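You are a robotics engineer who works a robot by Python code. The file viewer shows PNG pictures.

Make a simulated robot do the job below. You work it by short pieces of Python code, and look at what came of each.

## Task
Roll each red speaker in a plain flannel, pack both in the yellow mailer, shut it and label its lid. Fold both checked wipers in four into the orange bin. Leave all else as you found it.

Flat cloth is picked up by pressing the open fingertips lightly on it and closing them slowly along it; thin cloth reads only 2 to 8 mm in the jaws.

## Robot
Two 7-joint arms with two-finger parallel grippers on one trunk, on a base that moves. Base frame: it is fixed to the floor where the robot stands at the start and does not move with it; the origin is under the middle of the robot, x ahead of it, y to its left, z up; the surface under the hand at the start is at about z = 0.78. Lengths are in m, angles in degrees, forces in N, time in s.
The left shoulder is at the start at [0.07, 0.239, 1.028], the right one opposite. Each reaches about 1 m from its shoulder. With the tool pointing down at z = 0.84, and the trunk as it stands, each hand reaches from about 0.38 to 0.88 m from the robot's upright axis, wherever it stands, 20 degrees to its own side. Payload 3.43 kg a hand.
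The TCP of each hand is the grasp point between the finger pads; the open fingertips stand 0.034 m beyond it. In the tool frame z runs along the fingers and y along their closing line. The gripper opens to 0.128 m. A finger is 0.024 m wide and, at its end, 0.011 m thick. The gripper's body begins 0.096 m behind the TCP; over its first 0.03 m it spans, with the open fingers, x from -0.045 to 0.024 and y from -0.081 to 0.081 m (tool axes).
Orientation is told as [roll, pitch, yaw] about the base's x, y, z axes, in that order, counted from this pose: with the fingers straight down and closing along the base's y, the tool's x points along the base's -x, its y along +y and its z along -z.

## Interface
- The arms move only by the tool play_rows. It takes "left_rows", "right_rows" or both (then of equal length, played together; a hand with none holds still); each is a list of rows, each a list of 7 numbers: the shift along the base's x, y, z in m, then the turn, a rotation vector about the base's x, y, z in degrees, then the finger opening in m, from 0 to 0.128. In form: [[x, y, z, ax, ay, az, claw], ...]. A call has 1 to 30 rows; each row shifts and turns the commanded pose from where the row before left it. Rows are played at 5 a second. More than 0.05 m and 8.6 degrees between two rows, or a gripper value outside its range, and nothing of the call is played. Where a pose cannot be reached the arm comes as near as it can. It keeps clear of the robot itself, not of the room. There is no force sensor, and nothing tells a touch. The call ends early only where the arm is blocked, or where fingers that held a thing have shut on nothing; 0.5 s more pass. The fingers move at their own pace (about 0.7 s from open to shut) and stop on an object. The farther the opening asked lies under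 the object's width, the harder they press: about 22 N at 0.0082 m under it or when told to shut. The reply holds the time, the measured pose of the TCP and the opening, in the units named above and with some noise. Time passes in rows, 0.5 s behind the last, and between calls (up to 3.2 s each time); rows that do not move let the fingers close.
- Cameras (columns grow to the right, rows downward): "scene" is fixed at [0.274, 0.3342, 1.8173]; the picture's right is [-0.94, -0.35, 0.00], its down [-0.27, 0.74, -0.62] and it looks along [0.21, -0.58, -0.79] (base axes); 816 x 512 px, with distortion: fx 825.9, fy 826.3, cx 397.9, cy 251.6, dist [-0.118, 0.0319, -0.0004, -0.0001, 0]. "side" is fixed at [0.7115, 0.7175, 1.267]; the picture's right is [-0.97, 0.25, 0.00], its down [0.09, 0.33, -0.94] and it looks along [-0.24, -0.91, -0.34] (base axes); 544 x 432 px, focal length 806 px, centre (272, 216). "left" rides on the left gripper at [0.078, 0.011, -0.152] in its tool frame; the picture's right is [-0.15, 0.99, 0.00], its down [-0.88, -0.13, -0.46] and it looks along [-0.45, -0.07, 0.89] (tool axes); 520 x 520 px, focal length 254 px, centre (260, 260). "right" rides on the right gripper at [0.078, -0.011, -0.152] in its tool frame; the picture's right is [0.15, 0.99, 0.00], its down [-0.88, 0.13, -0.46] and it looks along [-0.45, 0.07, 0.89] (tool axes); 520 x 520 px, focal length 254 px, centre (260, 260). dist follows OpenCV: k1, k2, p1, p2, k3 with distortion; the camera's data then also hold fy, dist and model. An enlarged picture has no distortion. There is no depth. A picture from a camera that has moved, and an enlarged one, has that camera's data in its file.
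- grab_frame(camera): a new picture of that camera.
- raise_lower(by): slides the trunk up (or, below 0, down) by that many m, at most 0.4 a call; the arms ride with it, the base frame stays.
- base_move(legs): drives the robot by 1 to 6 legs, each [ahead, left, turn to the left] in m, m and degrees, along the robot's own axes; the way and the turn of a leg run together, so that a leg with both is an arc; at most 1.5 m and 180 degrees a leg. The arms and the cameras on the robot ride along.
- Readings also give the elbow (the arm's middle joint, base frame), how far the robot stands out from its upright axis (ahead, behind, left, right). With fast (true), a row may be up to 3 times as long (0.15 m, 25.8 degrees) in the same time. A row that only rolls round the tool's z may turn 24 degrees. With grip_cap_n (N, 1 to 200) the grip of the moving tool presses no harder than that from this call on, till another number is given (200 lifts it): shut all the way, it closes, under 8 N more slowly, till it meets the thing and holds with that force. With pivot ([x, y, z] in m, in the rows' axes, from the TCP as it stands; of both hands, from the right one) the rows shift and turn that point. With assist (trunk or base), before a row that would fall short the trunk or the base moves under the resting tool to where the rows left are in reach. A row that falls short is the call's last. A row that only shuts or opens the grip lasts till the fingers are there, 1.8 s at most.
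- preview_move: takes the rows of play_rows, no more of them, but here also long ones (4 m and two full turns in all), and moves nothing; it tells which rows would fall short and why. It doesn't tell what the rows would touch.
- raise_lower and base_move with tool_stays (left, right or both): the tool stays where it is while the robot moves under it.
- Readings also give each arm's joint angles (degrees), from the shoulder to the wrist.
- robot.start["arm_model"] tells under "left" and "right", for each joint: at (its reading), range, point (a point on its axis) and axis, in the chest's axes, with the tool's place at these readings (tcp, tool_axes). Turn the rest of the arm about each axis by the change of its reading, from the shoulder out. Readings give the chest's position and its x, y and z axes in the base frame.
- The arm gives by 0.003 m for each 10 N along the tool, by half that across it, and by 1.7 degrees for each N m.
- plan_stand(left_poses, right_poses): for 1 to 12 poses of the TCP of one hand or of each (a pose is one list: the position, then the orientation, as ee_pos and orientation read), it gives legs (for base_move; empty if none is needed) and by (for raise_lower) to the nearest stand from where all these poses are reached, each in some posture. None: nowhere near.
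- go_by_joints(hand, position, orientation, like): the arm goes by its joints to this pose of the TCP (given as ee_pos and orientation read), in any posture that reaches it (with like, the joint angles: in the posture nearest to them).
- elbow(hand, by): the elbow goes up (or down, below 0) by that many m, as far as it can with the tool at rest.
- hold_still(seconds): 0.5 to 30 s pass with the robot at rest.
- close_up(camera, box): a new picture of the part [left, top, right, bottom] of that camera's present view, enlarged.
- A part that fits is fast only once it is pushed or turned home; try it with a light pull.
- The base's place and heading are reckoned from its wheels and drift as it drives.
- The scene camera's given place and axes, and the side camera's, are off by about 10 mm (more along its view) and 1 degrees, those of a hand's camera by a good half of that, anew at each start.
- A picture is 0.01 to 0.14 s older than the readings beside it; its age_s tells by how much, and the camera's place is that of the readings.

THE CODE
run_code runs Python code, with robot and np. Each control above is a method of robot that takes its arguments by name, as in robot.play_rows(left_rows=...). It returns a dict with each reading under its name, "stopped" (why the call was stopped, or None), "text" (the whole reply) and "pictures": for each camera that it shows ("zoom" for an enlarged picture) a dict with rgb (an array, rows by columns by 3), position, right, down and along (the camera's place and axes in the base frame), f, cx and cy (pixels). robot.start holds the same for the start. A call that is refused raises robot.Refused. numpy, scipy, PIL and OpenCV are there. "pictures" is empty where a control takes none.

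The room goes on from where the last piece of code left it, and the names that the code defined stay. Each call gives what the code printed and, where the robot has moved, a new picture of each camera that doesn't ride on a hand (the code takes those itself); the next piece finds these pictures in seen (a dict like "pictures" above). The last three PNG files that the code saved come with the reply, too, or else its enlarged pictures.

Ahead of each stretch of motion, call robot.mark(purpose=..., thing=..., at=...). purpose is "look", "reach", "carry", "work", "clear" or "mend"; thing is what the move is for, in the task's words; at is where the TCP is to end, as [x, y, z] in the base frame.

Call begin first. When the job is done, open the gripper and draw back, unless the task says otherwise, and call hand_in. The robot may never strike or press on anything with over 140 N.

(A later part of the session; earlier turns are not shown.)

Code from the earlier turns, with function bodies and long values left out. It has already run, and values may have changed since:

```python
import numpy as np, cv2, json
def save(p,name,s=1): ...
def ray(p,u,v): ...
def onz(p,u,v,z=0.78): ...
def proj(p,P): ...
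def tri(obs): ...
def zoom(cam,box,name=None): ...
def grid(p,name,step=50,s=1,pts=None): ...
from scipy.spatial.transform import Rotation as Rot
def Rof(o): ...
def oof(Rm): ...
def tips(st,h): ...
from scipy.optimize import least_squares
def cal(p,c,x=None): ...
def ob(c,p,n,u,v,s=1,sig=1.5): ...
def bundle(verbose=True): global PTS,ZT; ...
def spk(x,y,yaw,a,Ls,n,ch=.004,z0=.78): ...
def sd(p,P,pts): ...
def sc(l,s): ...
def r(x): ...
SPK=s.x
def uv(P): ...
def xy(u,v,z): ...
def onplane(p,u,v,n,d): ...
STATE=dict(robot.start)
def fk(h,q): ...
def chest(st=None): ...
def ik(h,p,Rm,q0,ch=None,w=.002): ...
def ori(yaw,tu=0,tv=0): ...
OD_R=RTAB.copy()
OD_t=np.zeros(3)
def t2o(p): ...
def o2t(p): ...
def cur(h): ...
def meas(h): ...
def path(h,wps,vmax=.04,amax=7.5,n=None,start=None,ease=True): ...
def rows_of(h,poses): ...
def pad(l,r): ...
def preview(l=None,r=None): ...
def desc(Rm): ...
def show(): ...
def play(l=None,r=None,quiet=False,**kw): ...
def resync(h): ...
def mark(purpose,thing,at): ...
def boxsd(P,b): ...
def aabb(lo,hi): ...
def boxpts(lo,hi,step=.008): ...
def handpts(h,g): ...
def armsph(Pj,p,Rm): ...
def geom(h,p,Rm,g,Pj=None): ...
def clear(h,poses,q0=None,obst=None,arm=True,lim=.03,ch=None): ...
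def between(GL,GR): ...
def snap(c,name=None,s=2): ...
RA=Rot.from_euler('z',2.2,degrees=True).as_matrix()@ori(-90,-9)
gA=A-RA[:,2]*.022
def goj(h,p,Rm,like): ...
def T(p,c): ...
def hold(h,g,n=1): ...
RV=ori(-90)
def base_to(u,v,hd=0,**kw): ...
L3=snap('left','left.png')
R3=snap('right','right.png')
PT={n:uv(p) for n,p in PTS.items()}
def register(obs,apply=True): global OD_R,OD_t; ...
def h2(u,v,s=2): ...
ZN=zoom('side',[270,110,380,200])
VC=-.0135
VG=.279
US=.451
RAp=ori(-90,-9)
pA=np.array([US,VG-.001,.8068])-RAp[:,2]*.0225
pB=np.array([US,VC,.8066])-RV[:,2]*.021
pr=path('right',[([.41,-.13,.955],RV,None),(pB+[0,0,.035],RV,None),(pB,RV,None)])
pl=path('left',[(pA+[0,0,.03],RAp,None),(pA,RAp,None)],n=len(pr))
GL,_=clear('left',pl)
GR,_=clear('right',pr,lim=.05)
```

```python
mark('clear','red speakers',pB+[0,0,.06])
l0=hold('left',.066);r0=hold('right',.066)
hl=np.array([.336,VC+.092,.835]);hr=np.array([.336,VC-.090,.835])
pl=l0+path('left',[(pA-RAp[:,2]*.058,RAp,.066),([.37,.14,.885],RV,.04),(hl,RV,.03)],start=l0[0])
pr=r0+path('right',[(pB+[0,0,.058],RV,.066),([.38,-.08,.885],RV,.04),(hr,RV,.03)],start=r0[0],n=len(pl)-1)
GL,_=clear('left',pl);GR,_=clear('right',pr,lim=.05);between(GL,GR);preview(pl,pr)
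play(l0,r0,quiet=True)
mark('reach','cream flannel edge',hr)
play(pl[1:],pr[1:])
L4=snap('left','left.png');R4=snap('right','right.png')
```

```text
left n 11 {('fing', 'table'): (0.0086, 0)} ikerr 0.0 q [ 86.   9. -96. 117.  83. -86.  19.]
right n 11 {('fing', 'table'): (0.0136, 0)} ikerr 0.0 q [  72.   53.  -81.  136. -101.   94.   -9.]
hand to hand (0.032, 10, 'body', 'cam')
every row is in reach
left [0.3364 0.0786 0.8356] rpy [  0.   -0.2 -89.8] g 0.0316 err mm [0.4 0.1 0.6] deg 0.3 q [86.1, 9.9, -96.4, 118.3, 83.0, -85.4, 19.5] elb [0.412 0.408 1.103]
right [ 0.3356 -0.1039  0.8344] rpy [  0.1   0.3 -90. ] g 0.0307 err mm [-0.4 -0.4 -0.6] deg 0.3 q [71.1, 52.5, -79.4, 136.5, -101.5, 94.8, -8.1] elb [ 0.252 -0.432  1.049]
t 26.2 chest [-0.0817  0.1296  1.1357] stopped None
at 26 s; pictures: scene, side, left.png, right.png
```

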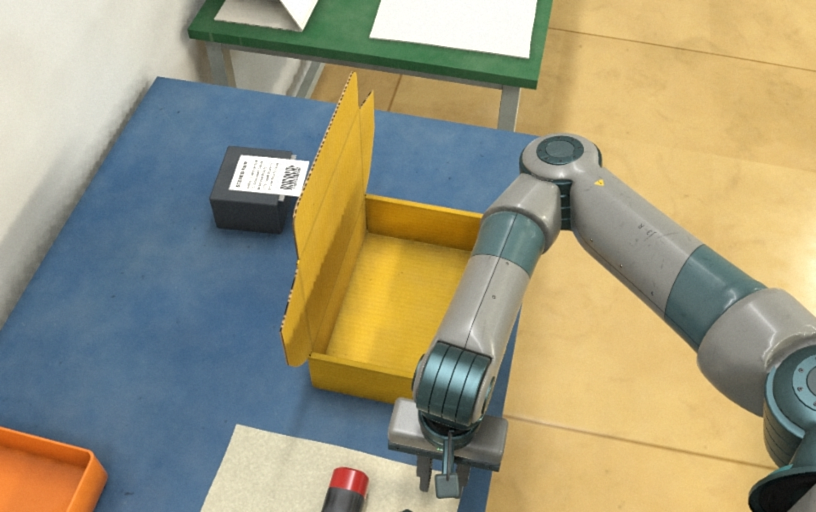

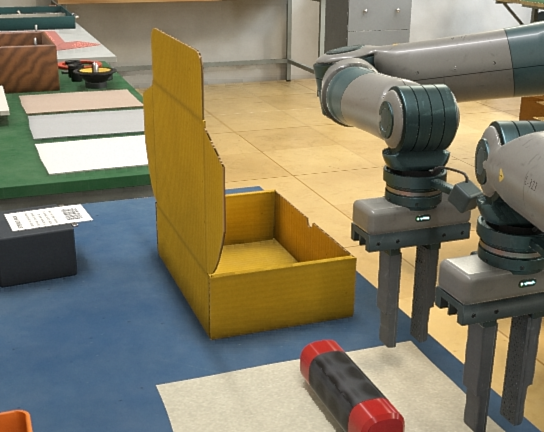

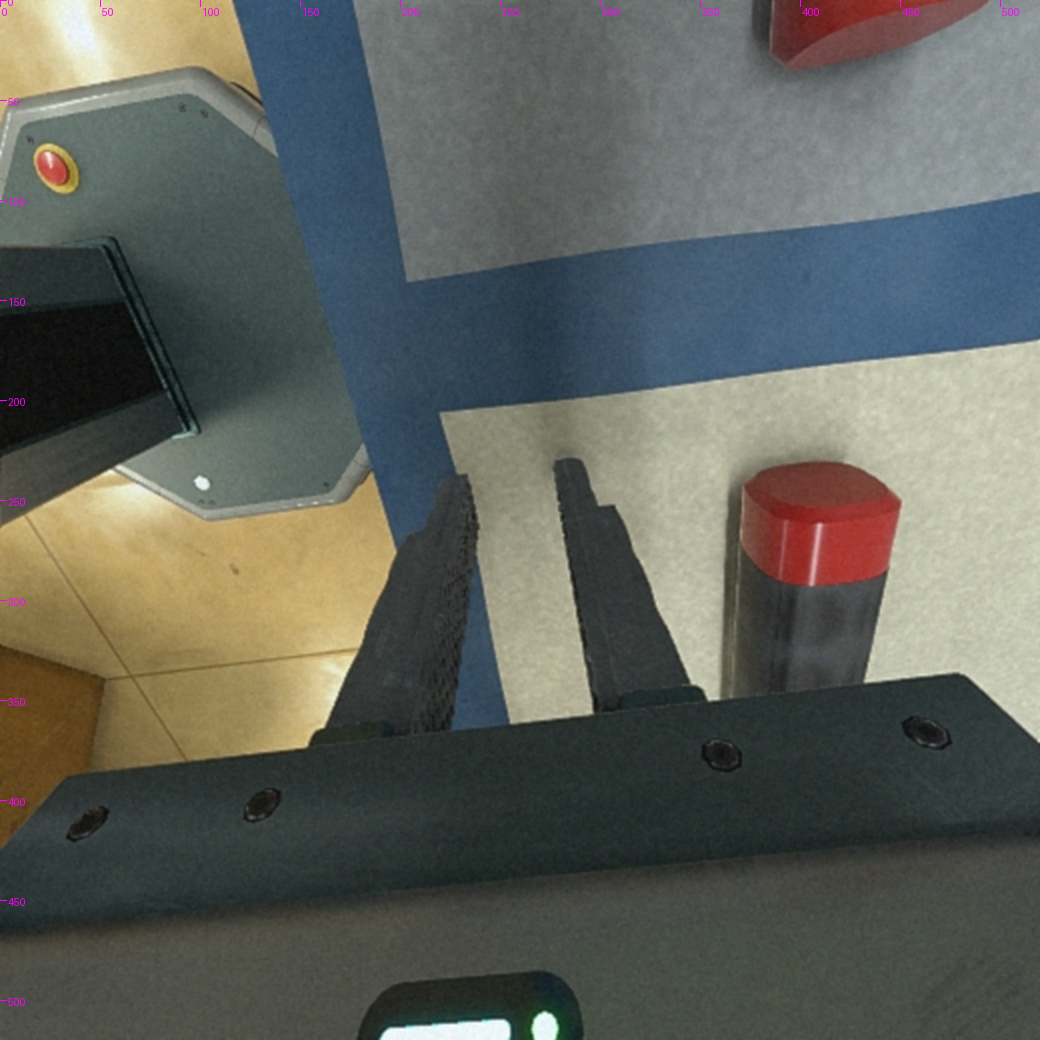

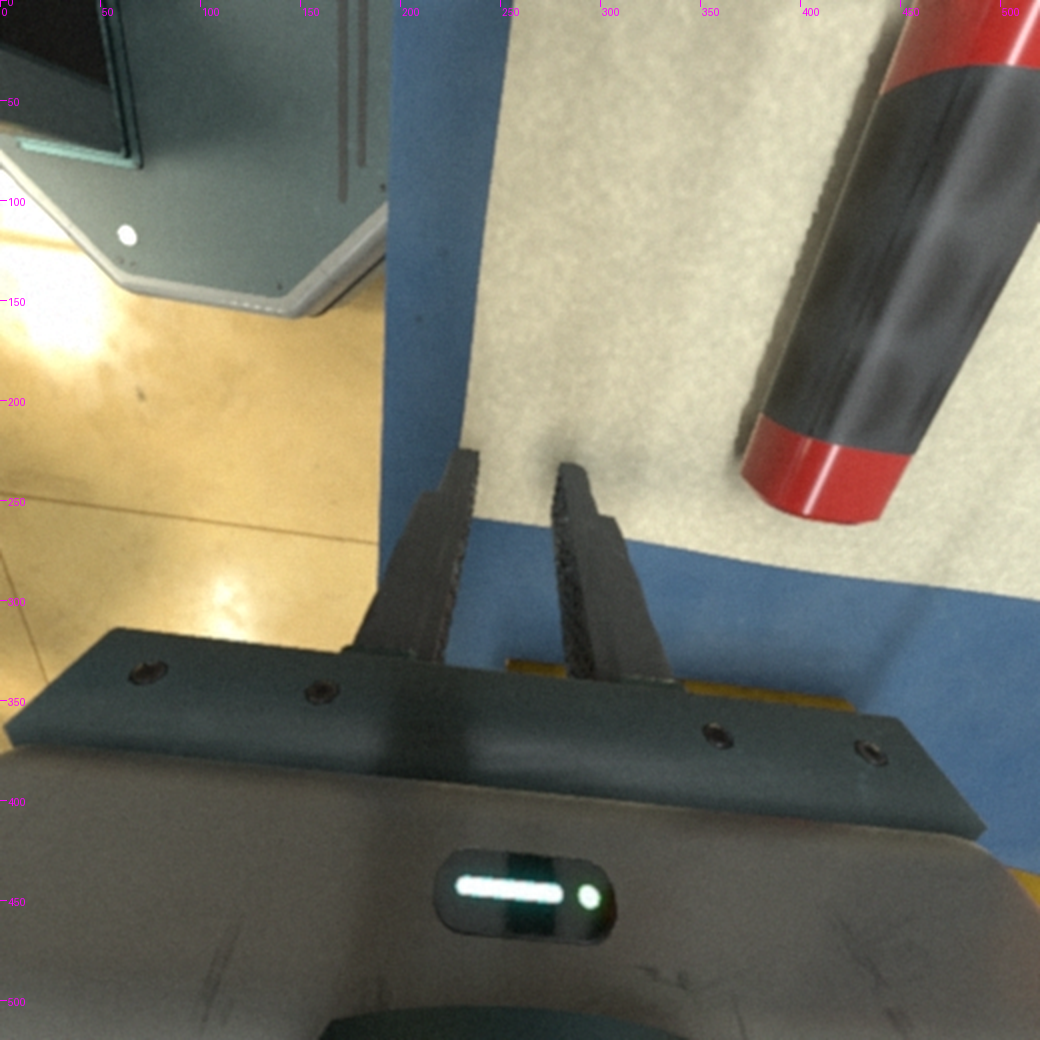

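```python
for n,a in dict(cNL=(440,412),e=(510,722),gNR=(407,282),cl=(800,368),gr=(800,230)).items(): print(n,onz(T(L4,'left'),*h2(*a),.781))
for n,a in dict(e0=(512,0),e1=(462,445),r1=(510,523),r2=(1040,601)).items(): print(n,onz(T(R4,'right'),*h2(*a),.781))
ZP=.8140
mark('reach','cream flannel edge',[.335,-.1035,ZP])
def line(h,p,n,Rm=None,g=None,start=None): return path(h,[(p,Rm,g)],n=n,start=start)
play(line('left',[.335,hl[1],ZP],3),line('right',[.335,hr[1],ZP],3))
```

```text
cNL [0.3089 0.1104 0.781 ]
e [ 0.3088 -0.0646  0.781 ]
gNR [0.3077 0.158  0.781 ]
cl [0.449  0.1062 0.781 ]
gr [0.4447 0.1534 0.781 ]
e0 [0.3116 0.0454 0.781 ]
e1 [ 0.3097 -0.0979  0.781 ]
r1 [ 0.3353 -0.1324  0.781 ]
r2 [ 0.605  -0.1374  0.781 ]
left [0.3354 0.0785 0.815 ] rpy [  0.   -0.1 -89.8] g 0.0279 err mm [0.4 0.  1. ] deg 0.2 q [84.3, 9.7, -98.0, 117.6, 80.6, -84.6, 19.4] elb [0.411 0.407 1.089]
right [ 0.3353 -0.1039  0.8153] rpy [  0.1   0.2 -90. ] g 0.028 err mm [ 0.3 -0.4  1.3] deg 0.2 q [68.9, 52.5, -80.5, 135.7, -104.4, 93.7, -8.8] elb [ 0.248 -0.431  1.038]
t 27.6 chest [-0.0824  0.1298  1.1358] stopped None
at 28 s; pictures: scene, side
```

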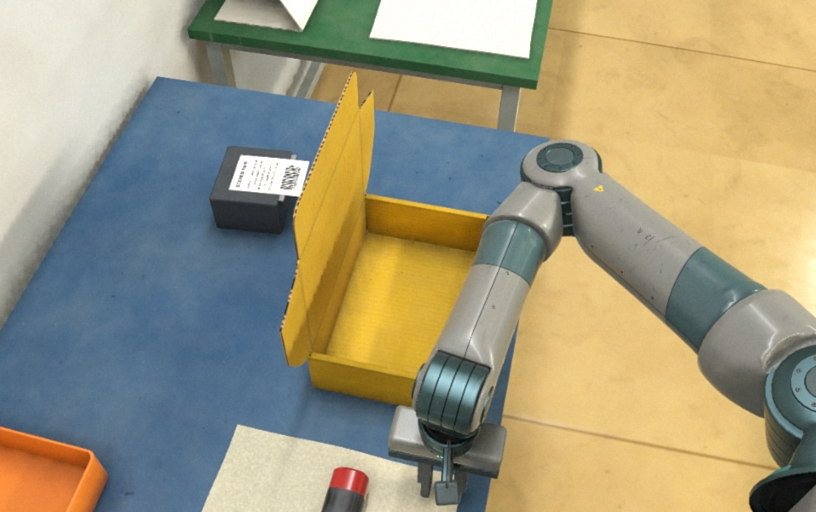

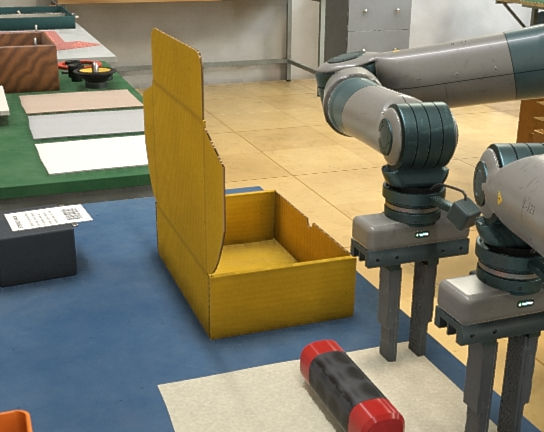

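```python
def pinch(h,g0,d,steps=5,dz=-.0005):
    "close slowly; the hand shifts by d in all"
    p,Rm,_=cur(h)
    return [(p+np.array(d)*(i+1)/steps+[0,0,dz],Rm,g0*(1-(i+1)/steps)) for i in range(steps)]+[(p+np.array(d)+[0,0,dz],Rm,0)]
mark('work','cream flannel edge',[.346,-.1035,ZP])
play(pinch('left',.028,[.011,0,0]),pinch('right',.028,[.011,0,0]))
Z=zoom('side',[340,290,544,432]);grid(Z,'z1.png',s=2)
L5=snap('left','left.png');R5=snap('right','right.png')
```

```text
left [0.3454 0.078  0.8151] rpy [ -0.2   0.  -89.9] g 0.0 err mm [-0.6 -0.5  1.6] deg 0.2 q [84.3, 9.9, -97.9, 115.8, 81.1, -84.5, 17.4] elb [0.411 0.408 1.09 ]
right [ 0.345  -0.1033  0.8153] rpy [  0.1   0.1 -90. ] g 0.002 err mm [-1.   0.2  1.8] deg 0.1 q [70.0, 52.0, -81.5, 133.9, -104.1, 93.0, -9.9] elb [ 0.252 -0.429  1.042]
t 29.0 chest [-0.0827  0.1298  1.1364] stopped None
at 29 s; pictures: scene, side, z1.png, left.png, right.png
```

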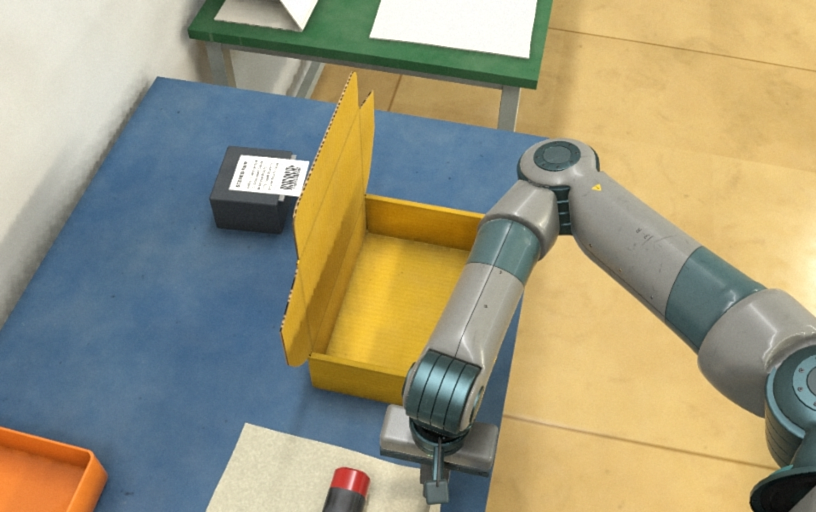

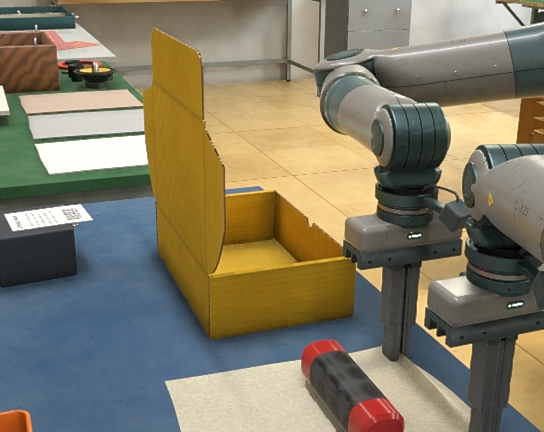

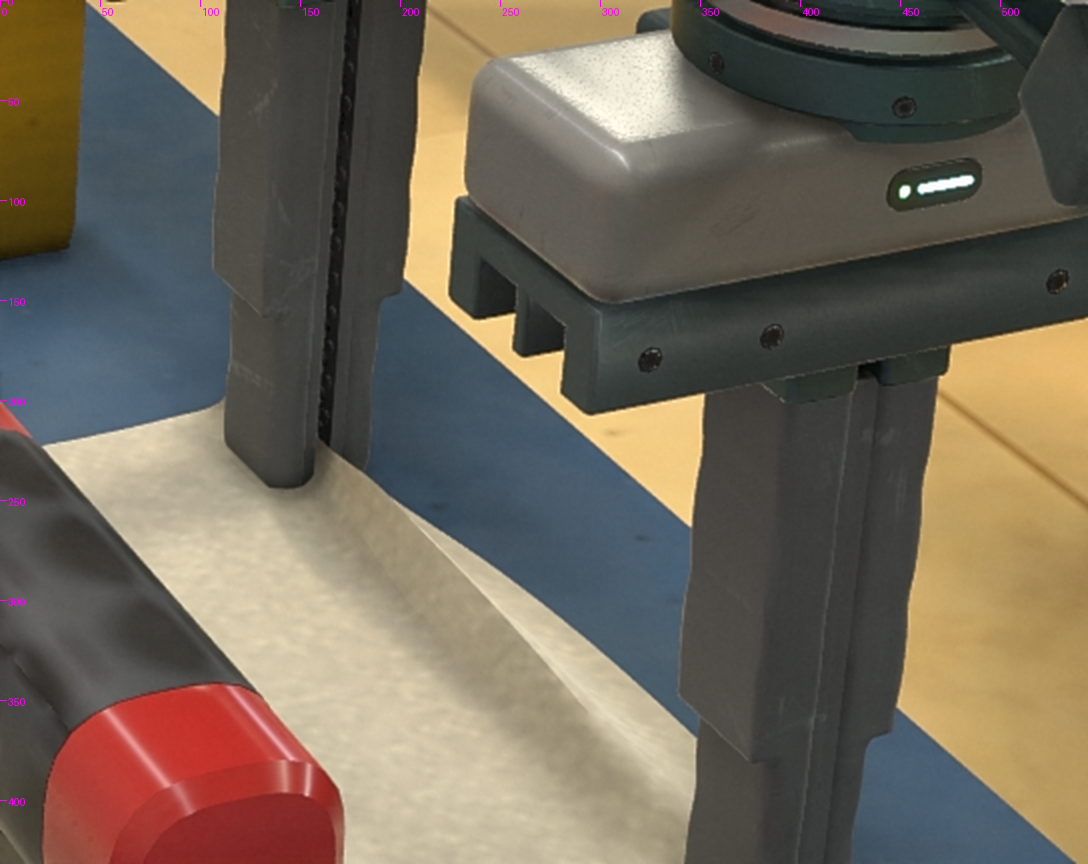

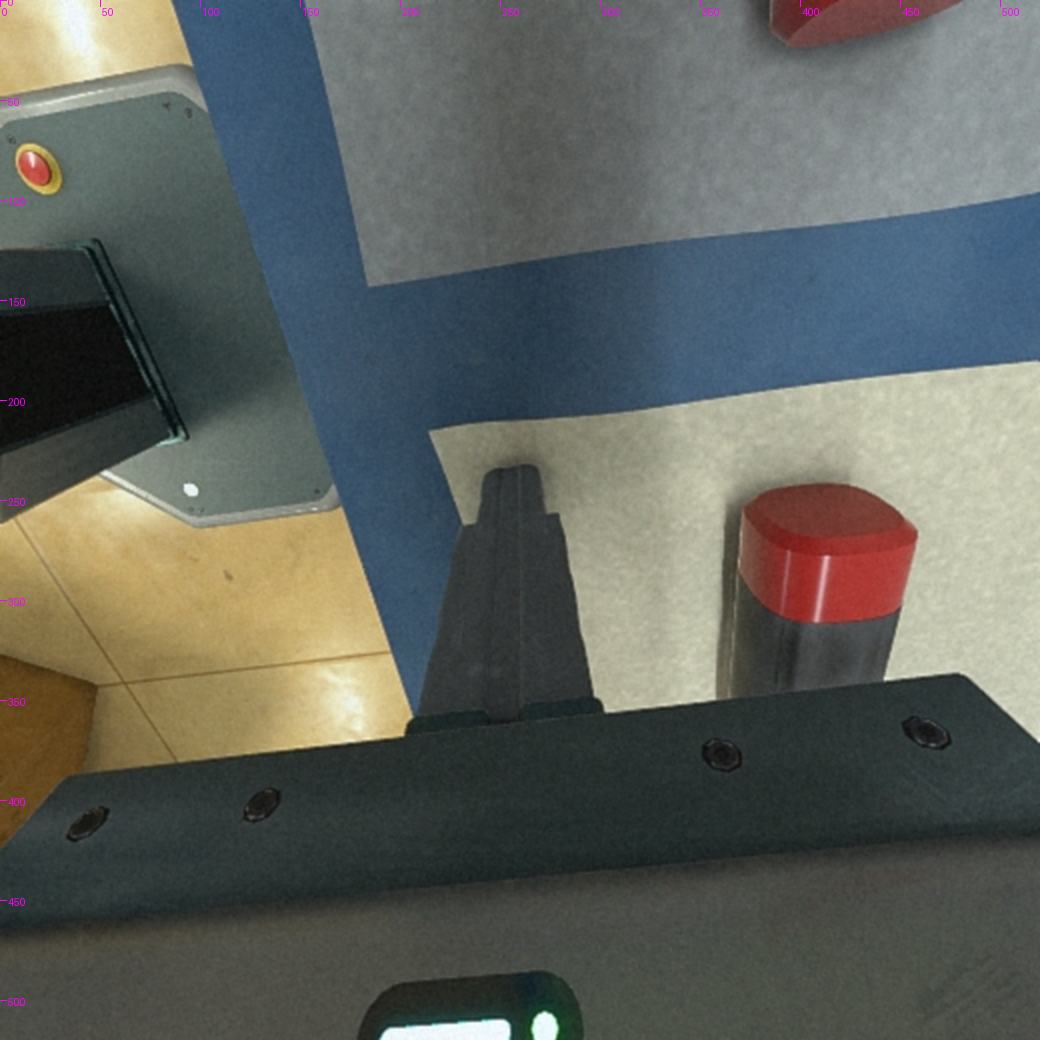

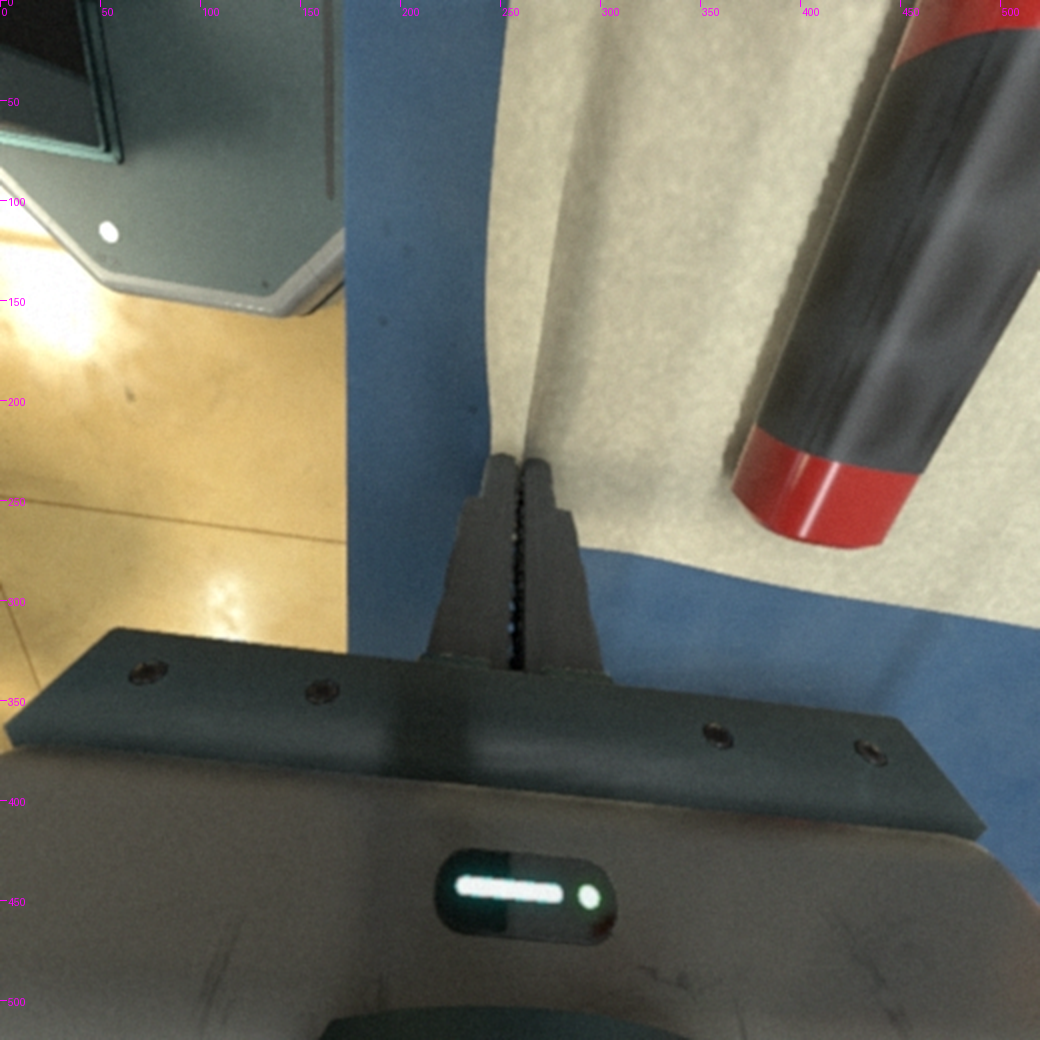

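```python
for n,a in dict(cNL=(429,431),cl=(800,384)).items(): print(n,onz(T(L5,'left'),*h2(*a),.781))
mark('mend','cream flannel edge',[.345,.076,.813])
pl=[(np.array([.345,.077,.822]),RV,0.),(np.array([.344,.076,.823]),RV,.044),(np.array([.344,.076,.821]),RV,.044),(np.array([.344,.076,.816]),RV,.044),(np.array([.344,.076,.8128]),RV,.044),(np.array([.344,.076,.8128]),RV,.044)]
play(pl)
play(pinch('left',.043,[.010,0,0],steps=8,dz=0))
L5=snap('left','left.png');R5=snap('right','right.png')
```

```text
cNL [0.3163 0.1085 0.781 ]
cl [0.4479 0.1055 0.781 ]
left [0.344  0.076  0.8151] rpy [ -0.2   0.1 -89.8] g 0.044 err mm [ 0.  -0.   2.3] deg 0.3 q [84.2, 9.6, -97.8, 115.8, 81.0, -84.6, 17.8] elb [0.411 0.406 1.09 ]
right [ 0.3455 -0.1034  0.8153] rpy [  0.1   0.1 -90. ] g 0.002 err mm [-0.5  0.1  1.8] deg 0.1 q [70.0, 52.0, -81.4, 133.9, -104.2, 93.0, -9.9] elb [ 0.252 -0.429  1.043]
t 30.3 chest [-0.0823  0.1299  1.1365] stopped None
left [0.3528 0.0751 0.815 ] rpy [ -0.1   0.  -89.8] g 0.002 err mm [-1.2 -0.9  2.2] deg 0.2 q [84.3, 9.7, -97.7, 114.5, 81.1, -84.4, 16.2] elb [0.411 0.407 1.09 ]
right [ 0.3455 -0.1035  0.8153] rpy [  0.2   0.1 -90. ] g 0.002 err mm [-0.5  0.   1.8] deg 0.2 q [70.0, 52.0, -81.4, 133.9, -104.2, 93.0, -9.9] elb [ 0.252 -0.429  1.043]
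t 32.3 chest [-0.0827  0.1298  1.1364] stopped None
at 32 s; pictures: scene, side, left.png, right.png
```

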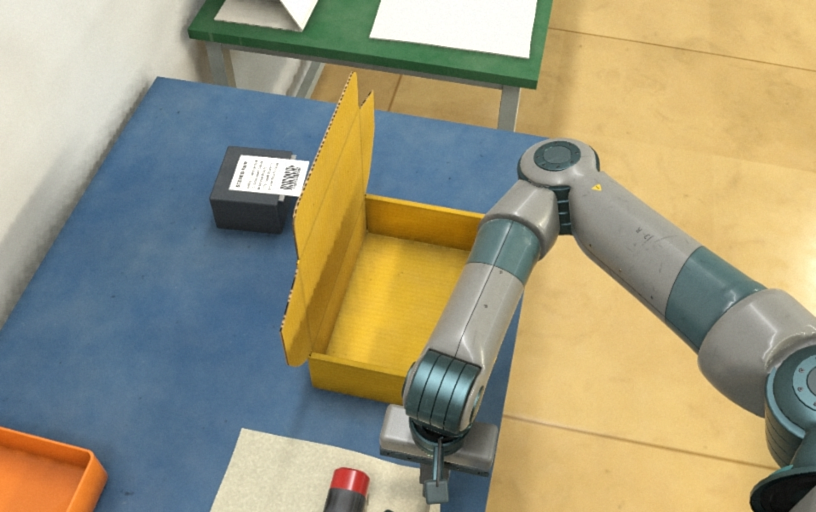

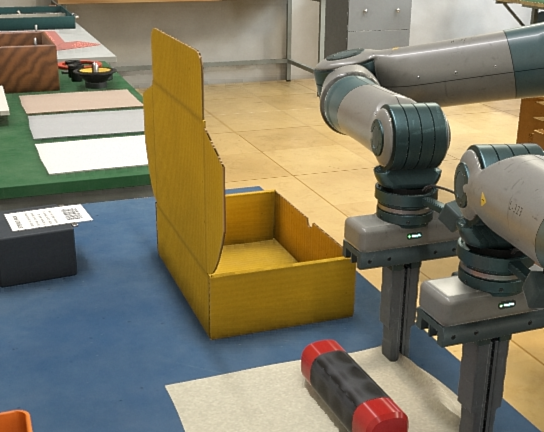

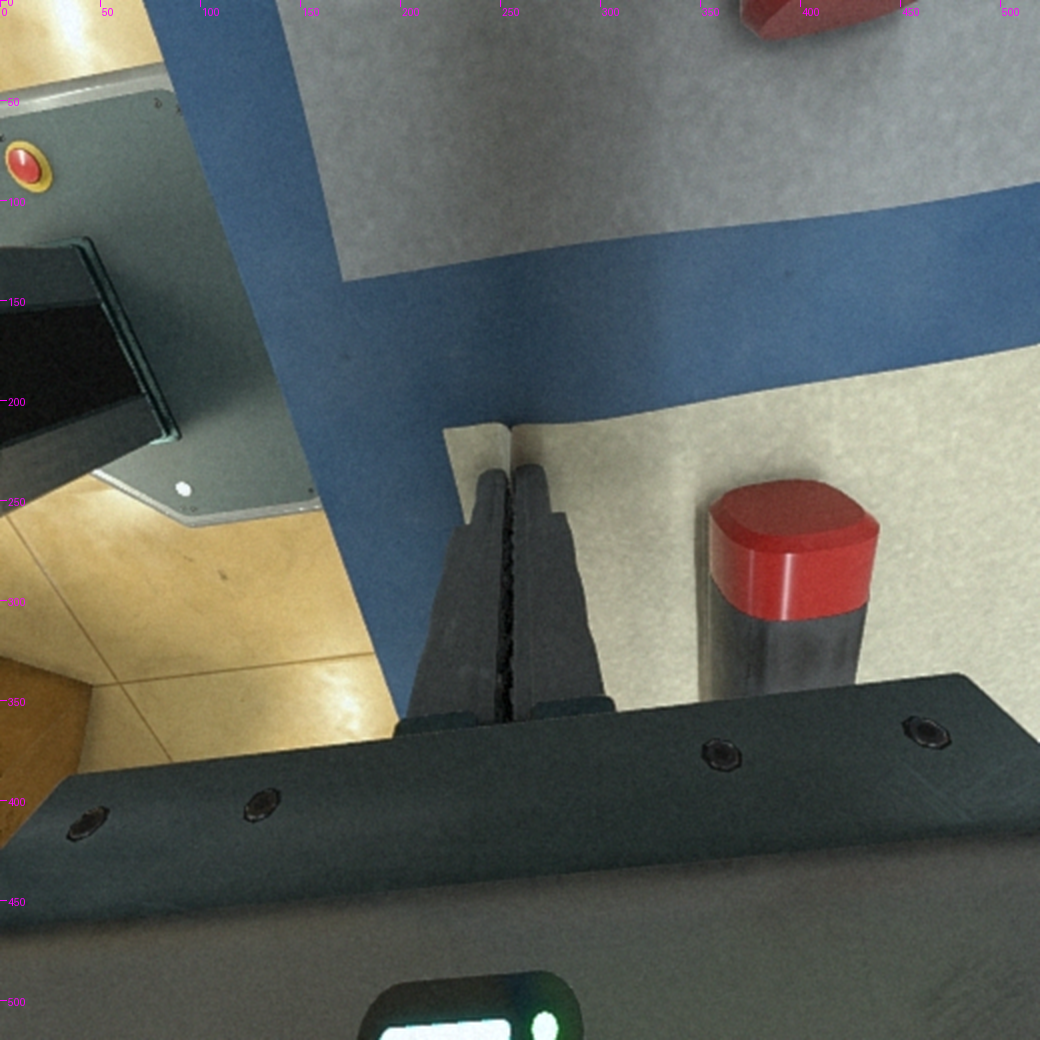

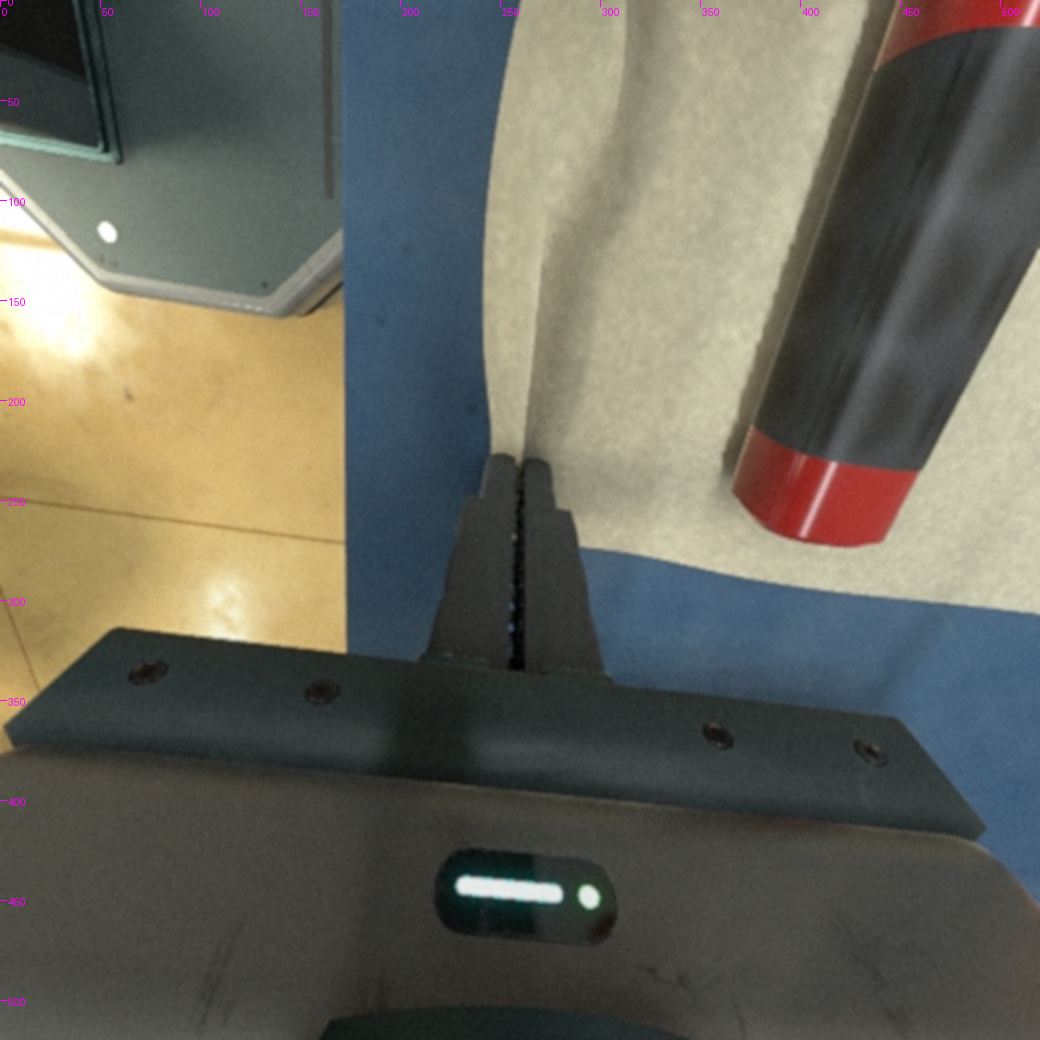

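```python
def fit_spk(sil,x0,z0=.7817):
    s=least_squares(lambda x:np.concatenate([sd(p,spk(*x,*SPK[6:10],z0=z0),q) for p,q in sil]),x0,x_scale=[.01,.01,.1],loss='soft_l1')
    print('speaker',s.x[:2],np.degrees(s.x[2]),'rms',np.sqrt(np.mean(s.fun**2)));return s.x
xs=fit_spk([(T(L5,'left'),sc([(710,507),(795,479),(879,525),(868,600),(857,680),(712,680),(712,580)],2)),(T(R5,'right'),sc([(733,490),(840,546),(885,540),(920,470),(1035,252),(750,428),(875,72)],2))],[.447,VC,np.pi/2])
def flap(h,uc,over=.012,tilt=-30,R_=.026):
    p,Rm,_=meas(h);tip=p+Rm[:,2]*.034;v=cur(h)[0][1];Lf=uc-tip[0];c=np.array([uc,v,.7812+R_]);w=[]
    for ph,sl,t in((20,.003,0),(45,.004,.15),(70,.004,.3),(95,.003,.5),(125,.0,.75),(150,-over*.5,.92)):
        a=np.radians(ph);q=c+R_*np.array([-np.sin(a),0,-np.cos(a)])+(Lf-sl-R_*a)*np.array([-np.cos(a),0,np.sin(a)])
        Rm=ori(-90,tilt*t);w.append((q-Rm[:,2]*.034,Rm,0))
    q=c+[max(Lf-R_*np.pi+over,.022),0,R_+.006];Rm=ori(-90,tilt);w.append((q-Rm[:,2]*.034,Rm,0));print(h,'Lf',Lf,'tip end',q)
    return w
ucl=xs[0]+(.075-xs[1])/np.tan(xs[2]);ucr=xs[0]+(-.1035-xs[1])/np.tan(xs[2])
pl=path('left',flap('left',ucl),n=12);pr=path('right',flap('right',ucr,over=.008),n=12)
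GL,_=clear('left',pl);GR,_=clear('right',pr,lim=.05);between(GL,GR);preview(pl,pr)
```

```text
speaker [ 0.4454 -0.0119] 91.47835034608377 rms 1.3037591292613386
left Lf 0.09042610415721986 tip end [0.4652 0.076  0.8392]
right Lf 0.10218641571362141 tip end [ 0.4763 -0.1035  0.8392]
left n 12 {('fing', 'table'): (0.0097, 0)} ikerr 0.0 q [  83.    3.  -88.   64.  110. -102.  -26.]
right n 12 {('fing', 'table'): (0.0111, 0), ('fing', 'wings'): (0.034, 10), ('body', 'wings'): (0.0025, 8), ('body', 'wings2'): (0.0415, 11), ('arm', 'lid'): (-0.0161, 11), ('arm', 'wings'): (-0.004, 11), ('arm', 'wings2'): (-0.0174, 11)} ikerr 0.0 q [ 79.  33. -80.  80. -78. 112. -40.]
hand to hand (0.0275, 7, 'arm', 'cam')
every row is in reach
at 32 s; pictures: scene, side
```

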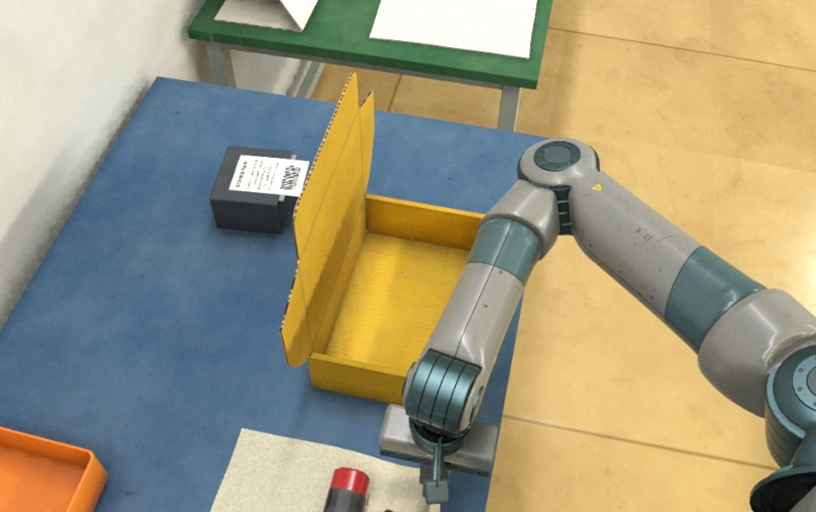

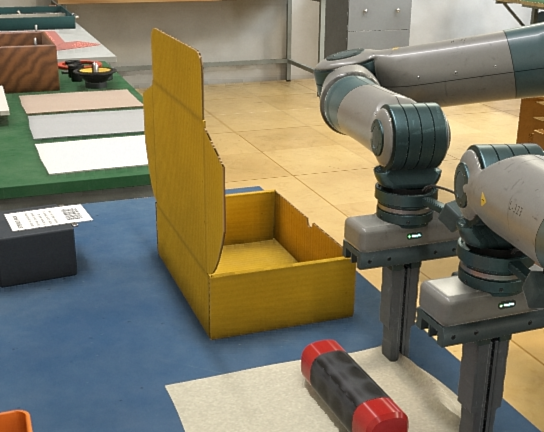

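```python
def flap(h,uc,over=.012,tilt=-30,tv=0,R_=.026):
    p,Rm,_=meas(h);tip=p+Rm[:,2]*.034;v=cur(h)[0][1];Lf=uc-tip[0];c=np.array([uc,v,.7812+R_]);w=[]
    for ph,sl,t in((20,.003,0),(45,.004,.15),(70,.004,.3),(95,.003,.5),(125,.0,.75),(150,-over*.5,.92)):
        a=np.radians(ph);q=c+R_*np.array([-np.sin(a),0,-np.cos(a)])+(Lf-sl-R_*a)*np.array([-np.cos(a),0,np.sin(a)])
        Rm=ori(-90,tilt*t,tv*t);w.append((q-Rm[:,2]*.034,Rm,0))
    q=c+[max(Lf-R_*np.pi+over,.022),0,R_+.006];Rm=ori(-90,tilt,tv);w.append((q-Rm[:,2]*.034,Rm,0));print(h,'Lf',Lf,'tip end',q)
    return w
pl=path('left',flap('left',ucl,over=.017,tilt=-15,tv=-9),n=12);pr=path('right',flap('right',ucr,over=.010,tilt=-15,tv=-9),n=12)
GL,_=clear('left',pl);GR,_=clear('right',pr,lim=.05);between(GL,GR)
```

```text
left Lf 0.09042610415721986 tip end [0.4689 0.076  0.8392]
right Lf 0.10218641571362141 tip end [ 0.4783 -0.1035  0.8392]
left n 12 {('fing', 'table'): (0.0078, 0)} ikerr 0.0 q [ 84.  13. -87.  85. 101. -87. -18.]
right n 12 {('fing', 'table'): (0.0099, 0), ('body', 'wings'): (0.0215, 10), ('arm', 'lid'): (0.0262, 11), ('arm', 'wings'): (0.029, 11), ('arm', 'wings2'): (0.0264, 11)} ikerr 0.0 q [ 81.  35. -82.  95. -89. 108. -29.]
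hand to hand (0.0274, 11, 'body', 'cam')
at 32 s; pictures: none, as the robot has not moved
```

```python
mark('work','cream flannel over the speaker',pr[-1][0])
play(pl,pr)
Z=zoom('side',[240,290,480,432]);grid(Z,'z1.png',s=2)
L6=snap('left','left.png');R6=snap('right','right.png')
```

```text
left [0.4771 0.0806 0.8716] rpy [-14.6  -9.1 -90.1] g 0.002 err mm [-0.6 -0.6 -0. ] deg 0.4 q [84.3, 13.2, -87.2, 87.2, 100.7, -86.6, -17.3] elb [0.409 0.432 1.096]
right [ 0.4866 -0.099   0.8715] rpy [-14.7  -9.  -89.8] g 0.002 err mm [-0.4 -0.6 -0.1] deg 0.4 q [88.5, 35.9, -93.4, 96.5, -83.5, 100.8, -28.4] elb [ 0.346 -0.337  1.125]
t 35.3 chest [-0.0808  0.1301  1.1365] stopped None
at 35 s; pictures: scene, side, z1.png, left.png, right.png
```

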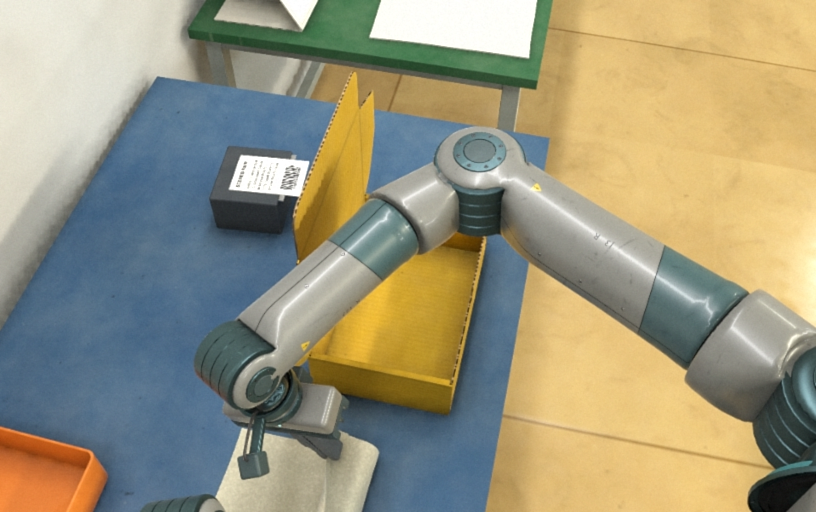

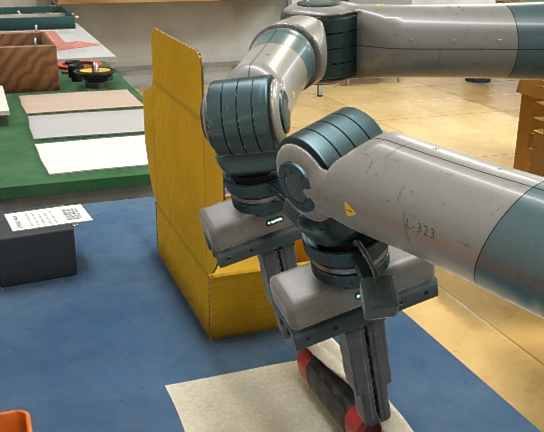

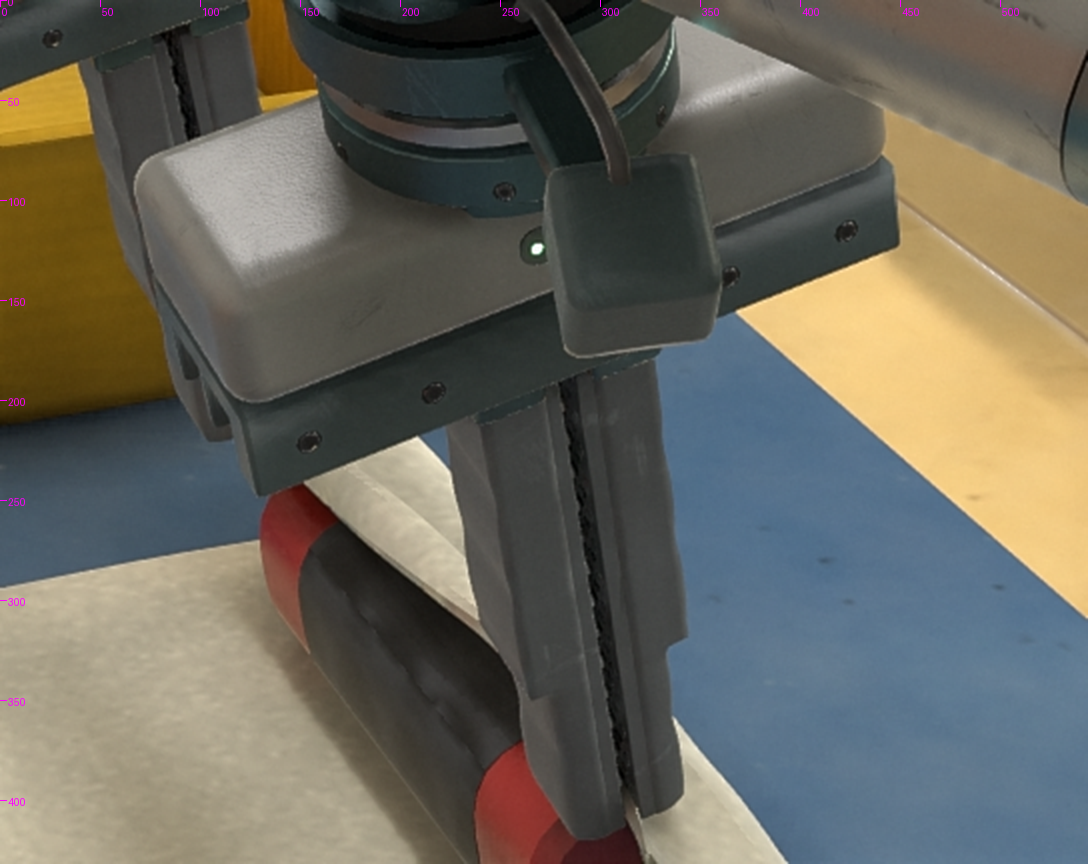

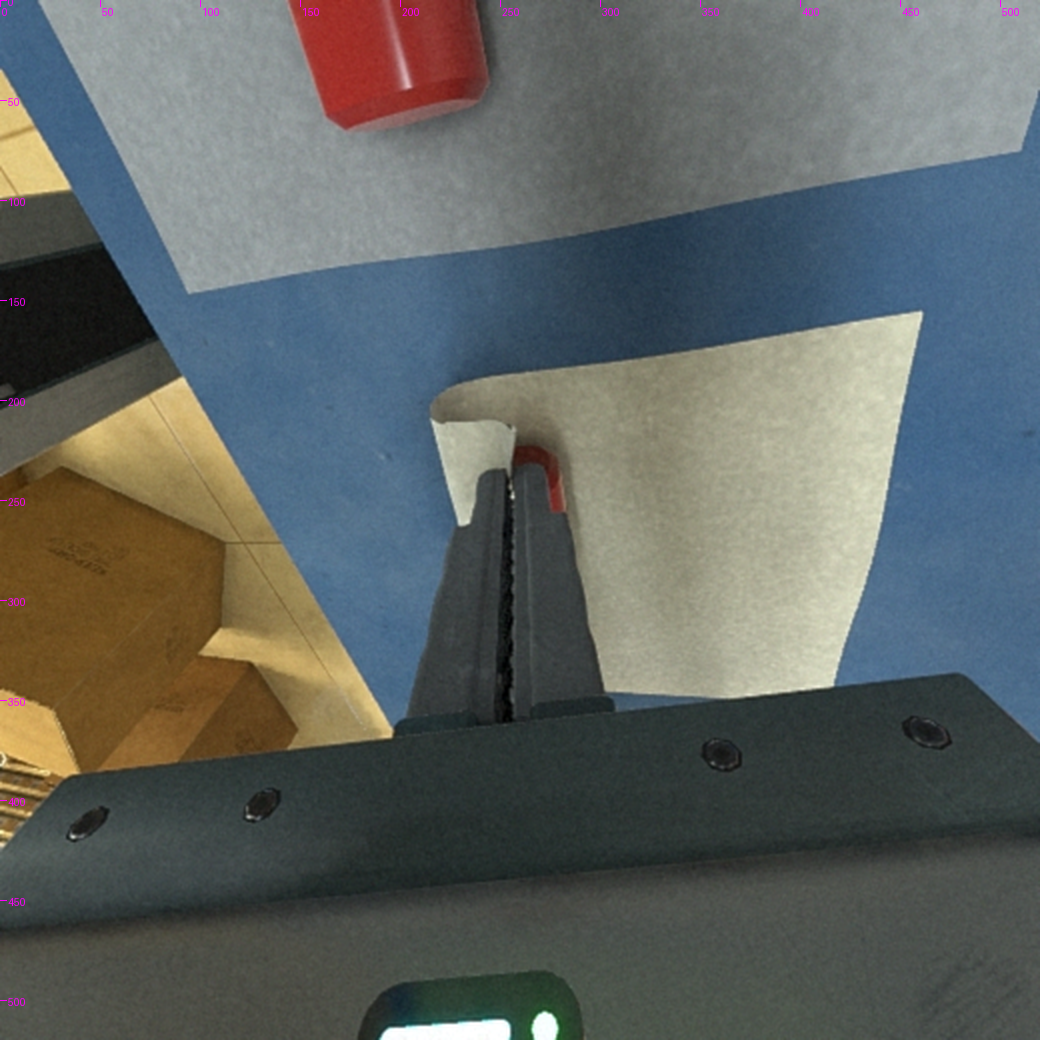

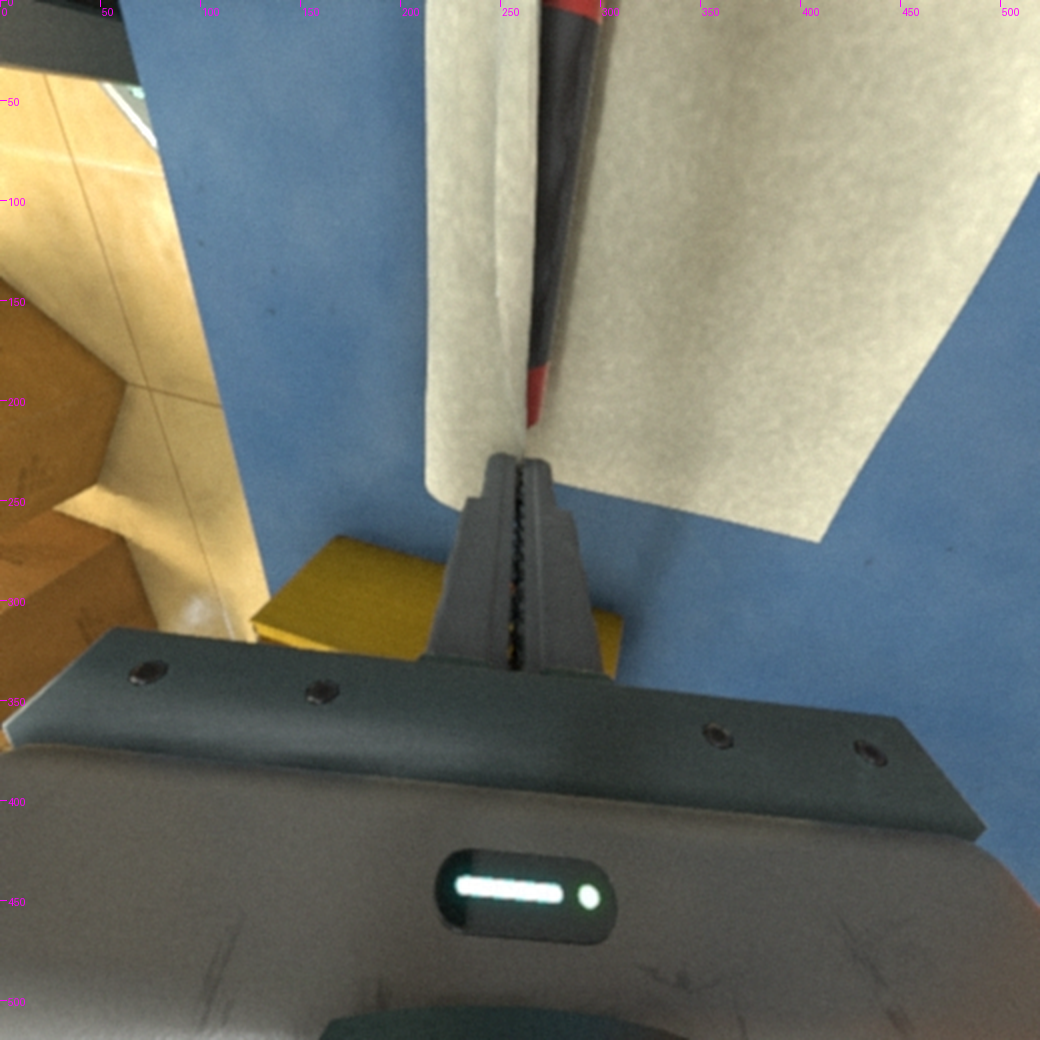

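```python
Za=zoom('left',[190,170,310,290]);grid(Za,'z1.png',s=1.8)
Zb=zoom('scene',[260,400,410,512]);grid(Zb,'z2.png',s=1.3)
Zc=zoom('right',[170,60,350,280]);grid(Zc,'z3.png',s=1.8)
print('cFL',onz(T(L6,'left'),*h2(922,311),.781),'cFR',onz(T(R6,'right'),*h2(822,542),.781))
xs=fit_spk([(T(R6,'right'),sc([(601,20),(575,190),(548,365),(539,420)],2)),(T(Z,'side'),sc([(260,530),(270,600),(300,645),(390,755),(470,850),(280,495)],2)),(T(L6,'left'),sc([(530,446),(556,462),(565,505)],2))],[.465,VC,np.pi/2])
```

```text
cFL [0.6109 0.1088 0.781 ] cFR [ 0.6176 -0.1327  0.781 ]
speaker [ 0.4509 -0.0115] 90.44546818635372 rms 1.916165412191092
at 35 s; pictures: z1.png, z2.png, z3.png
```

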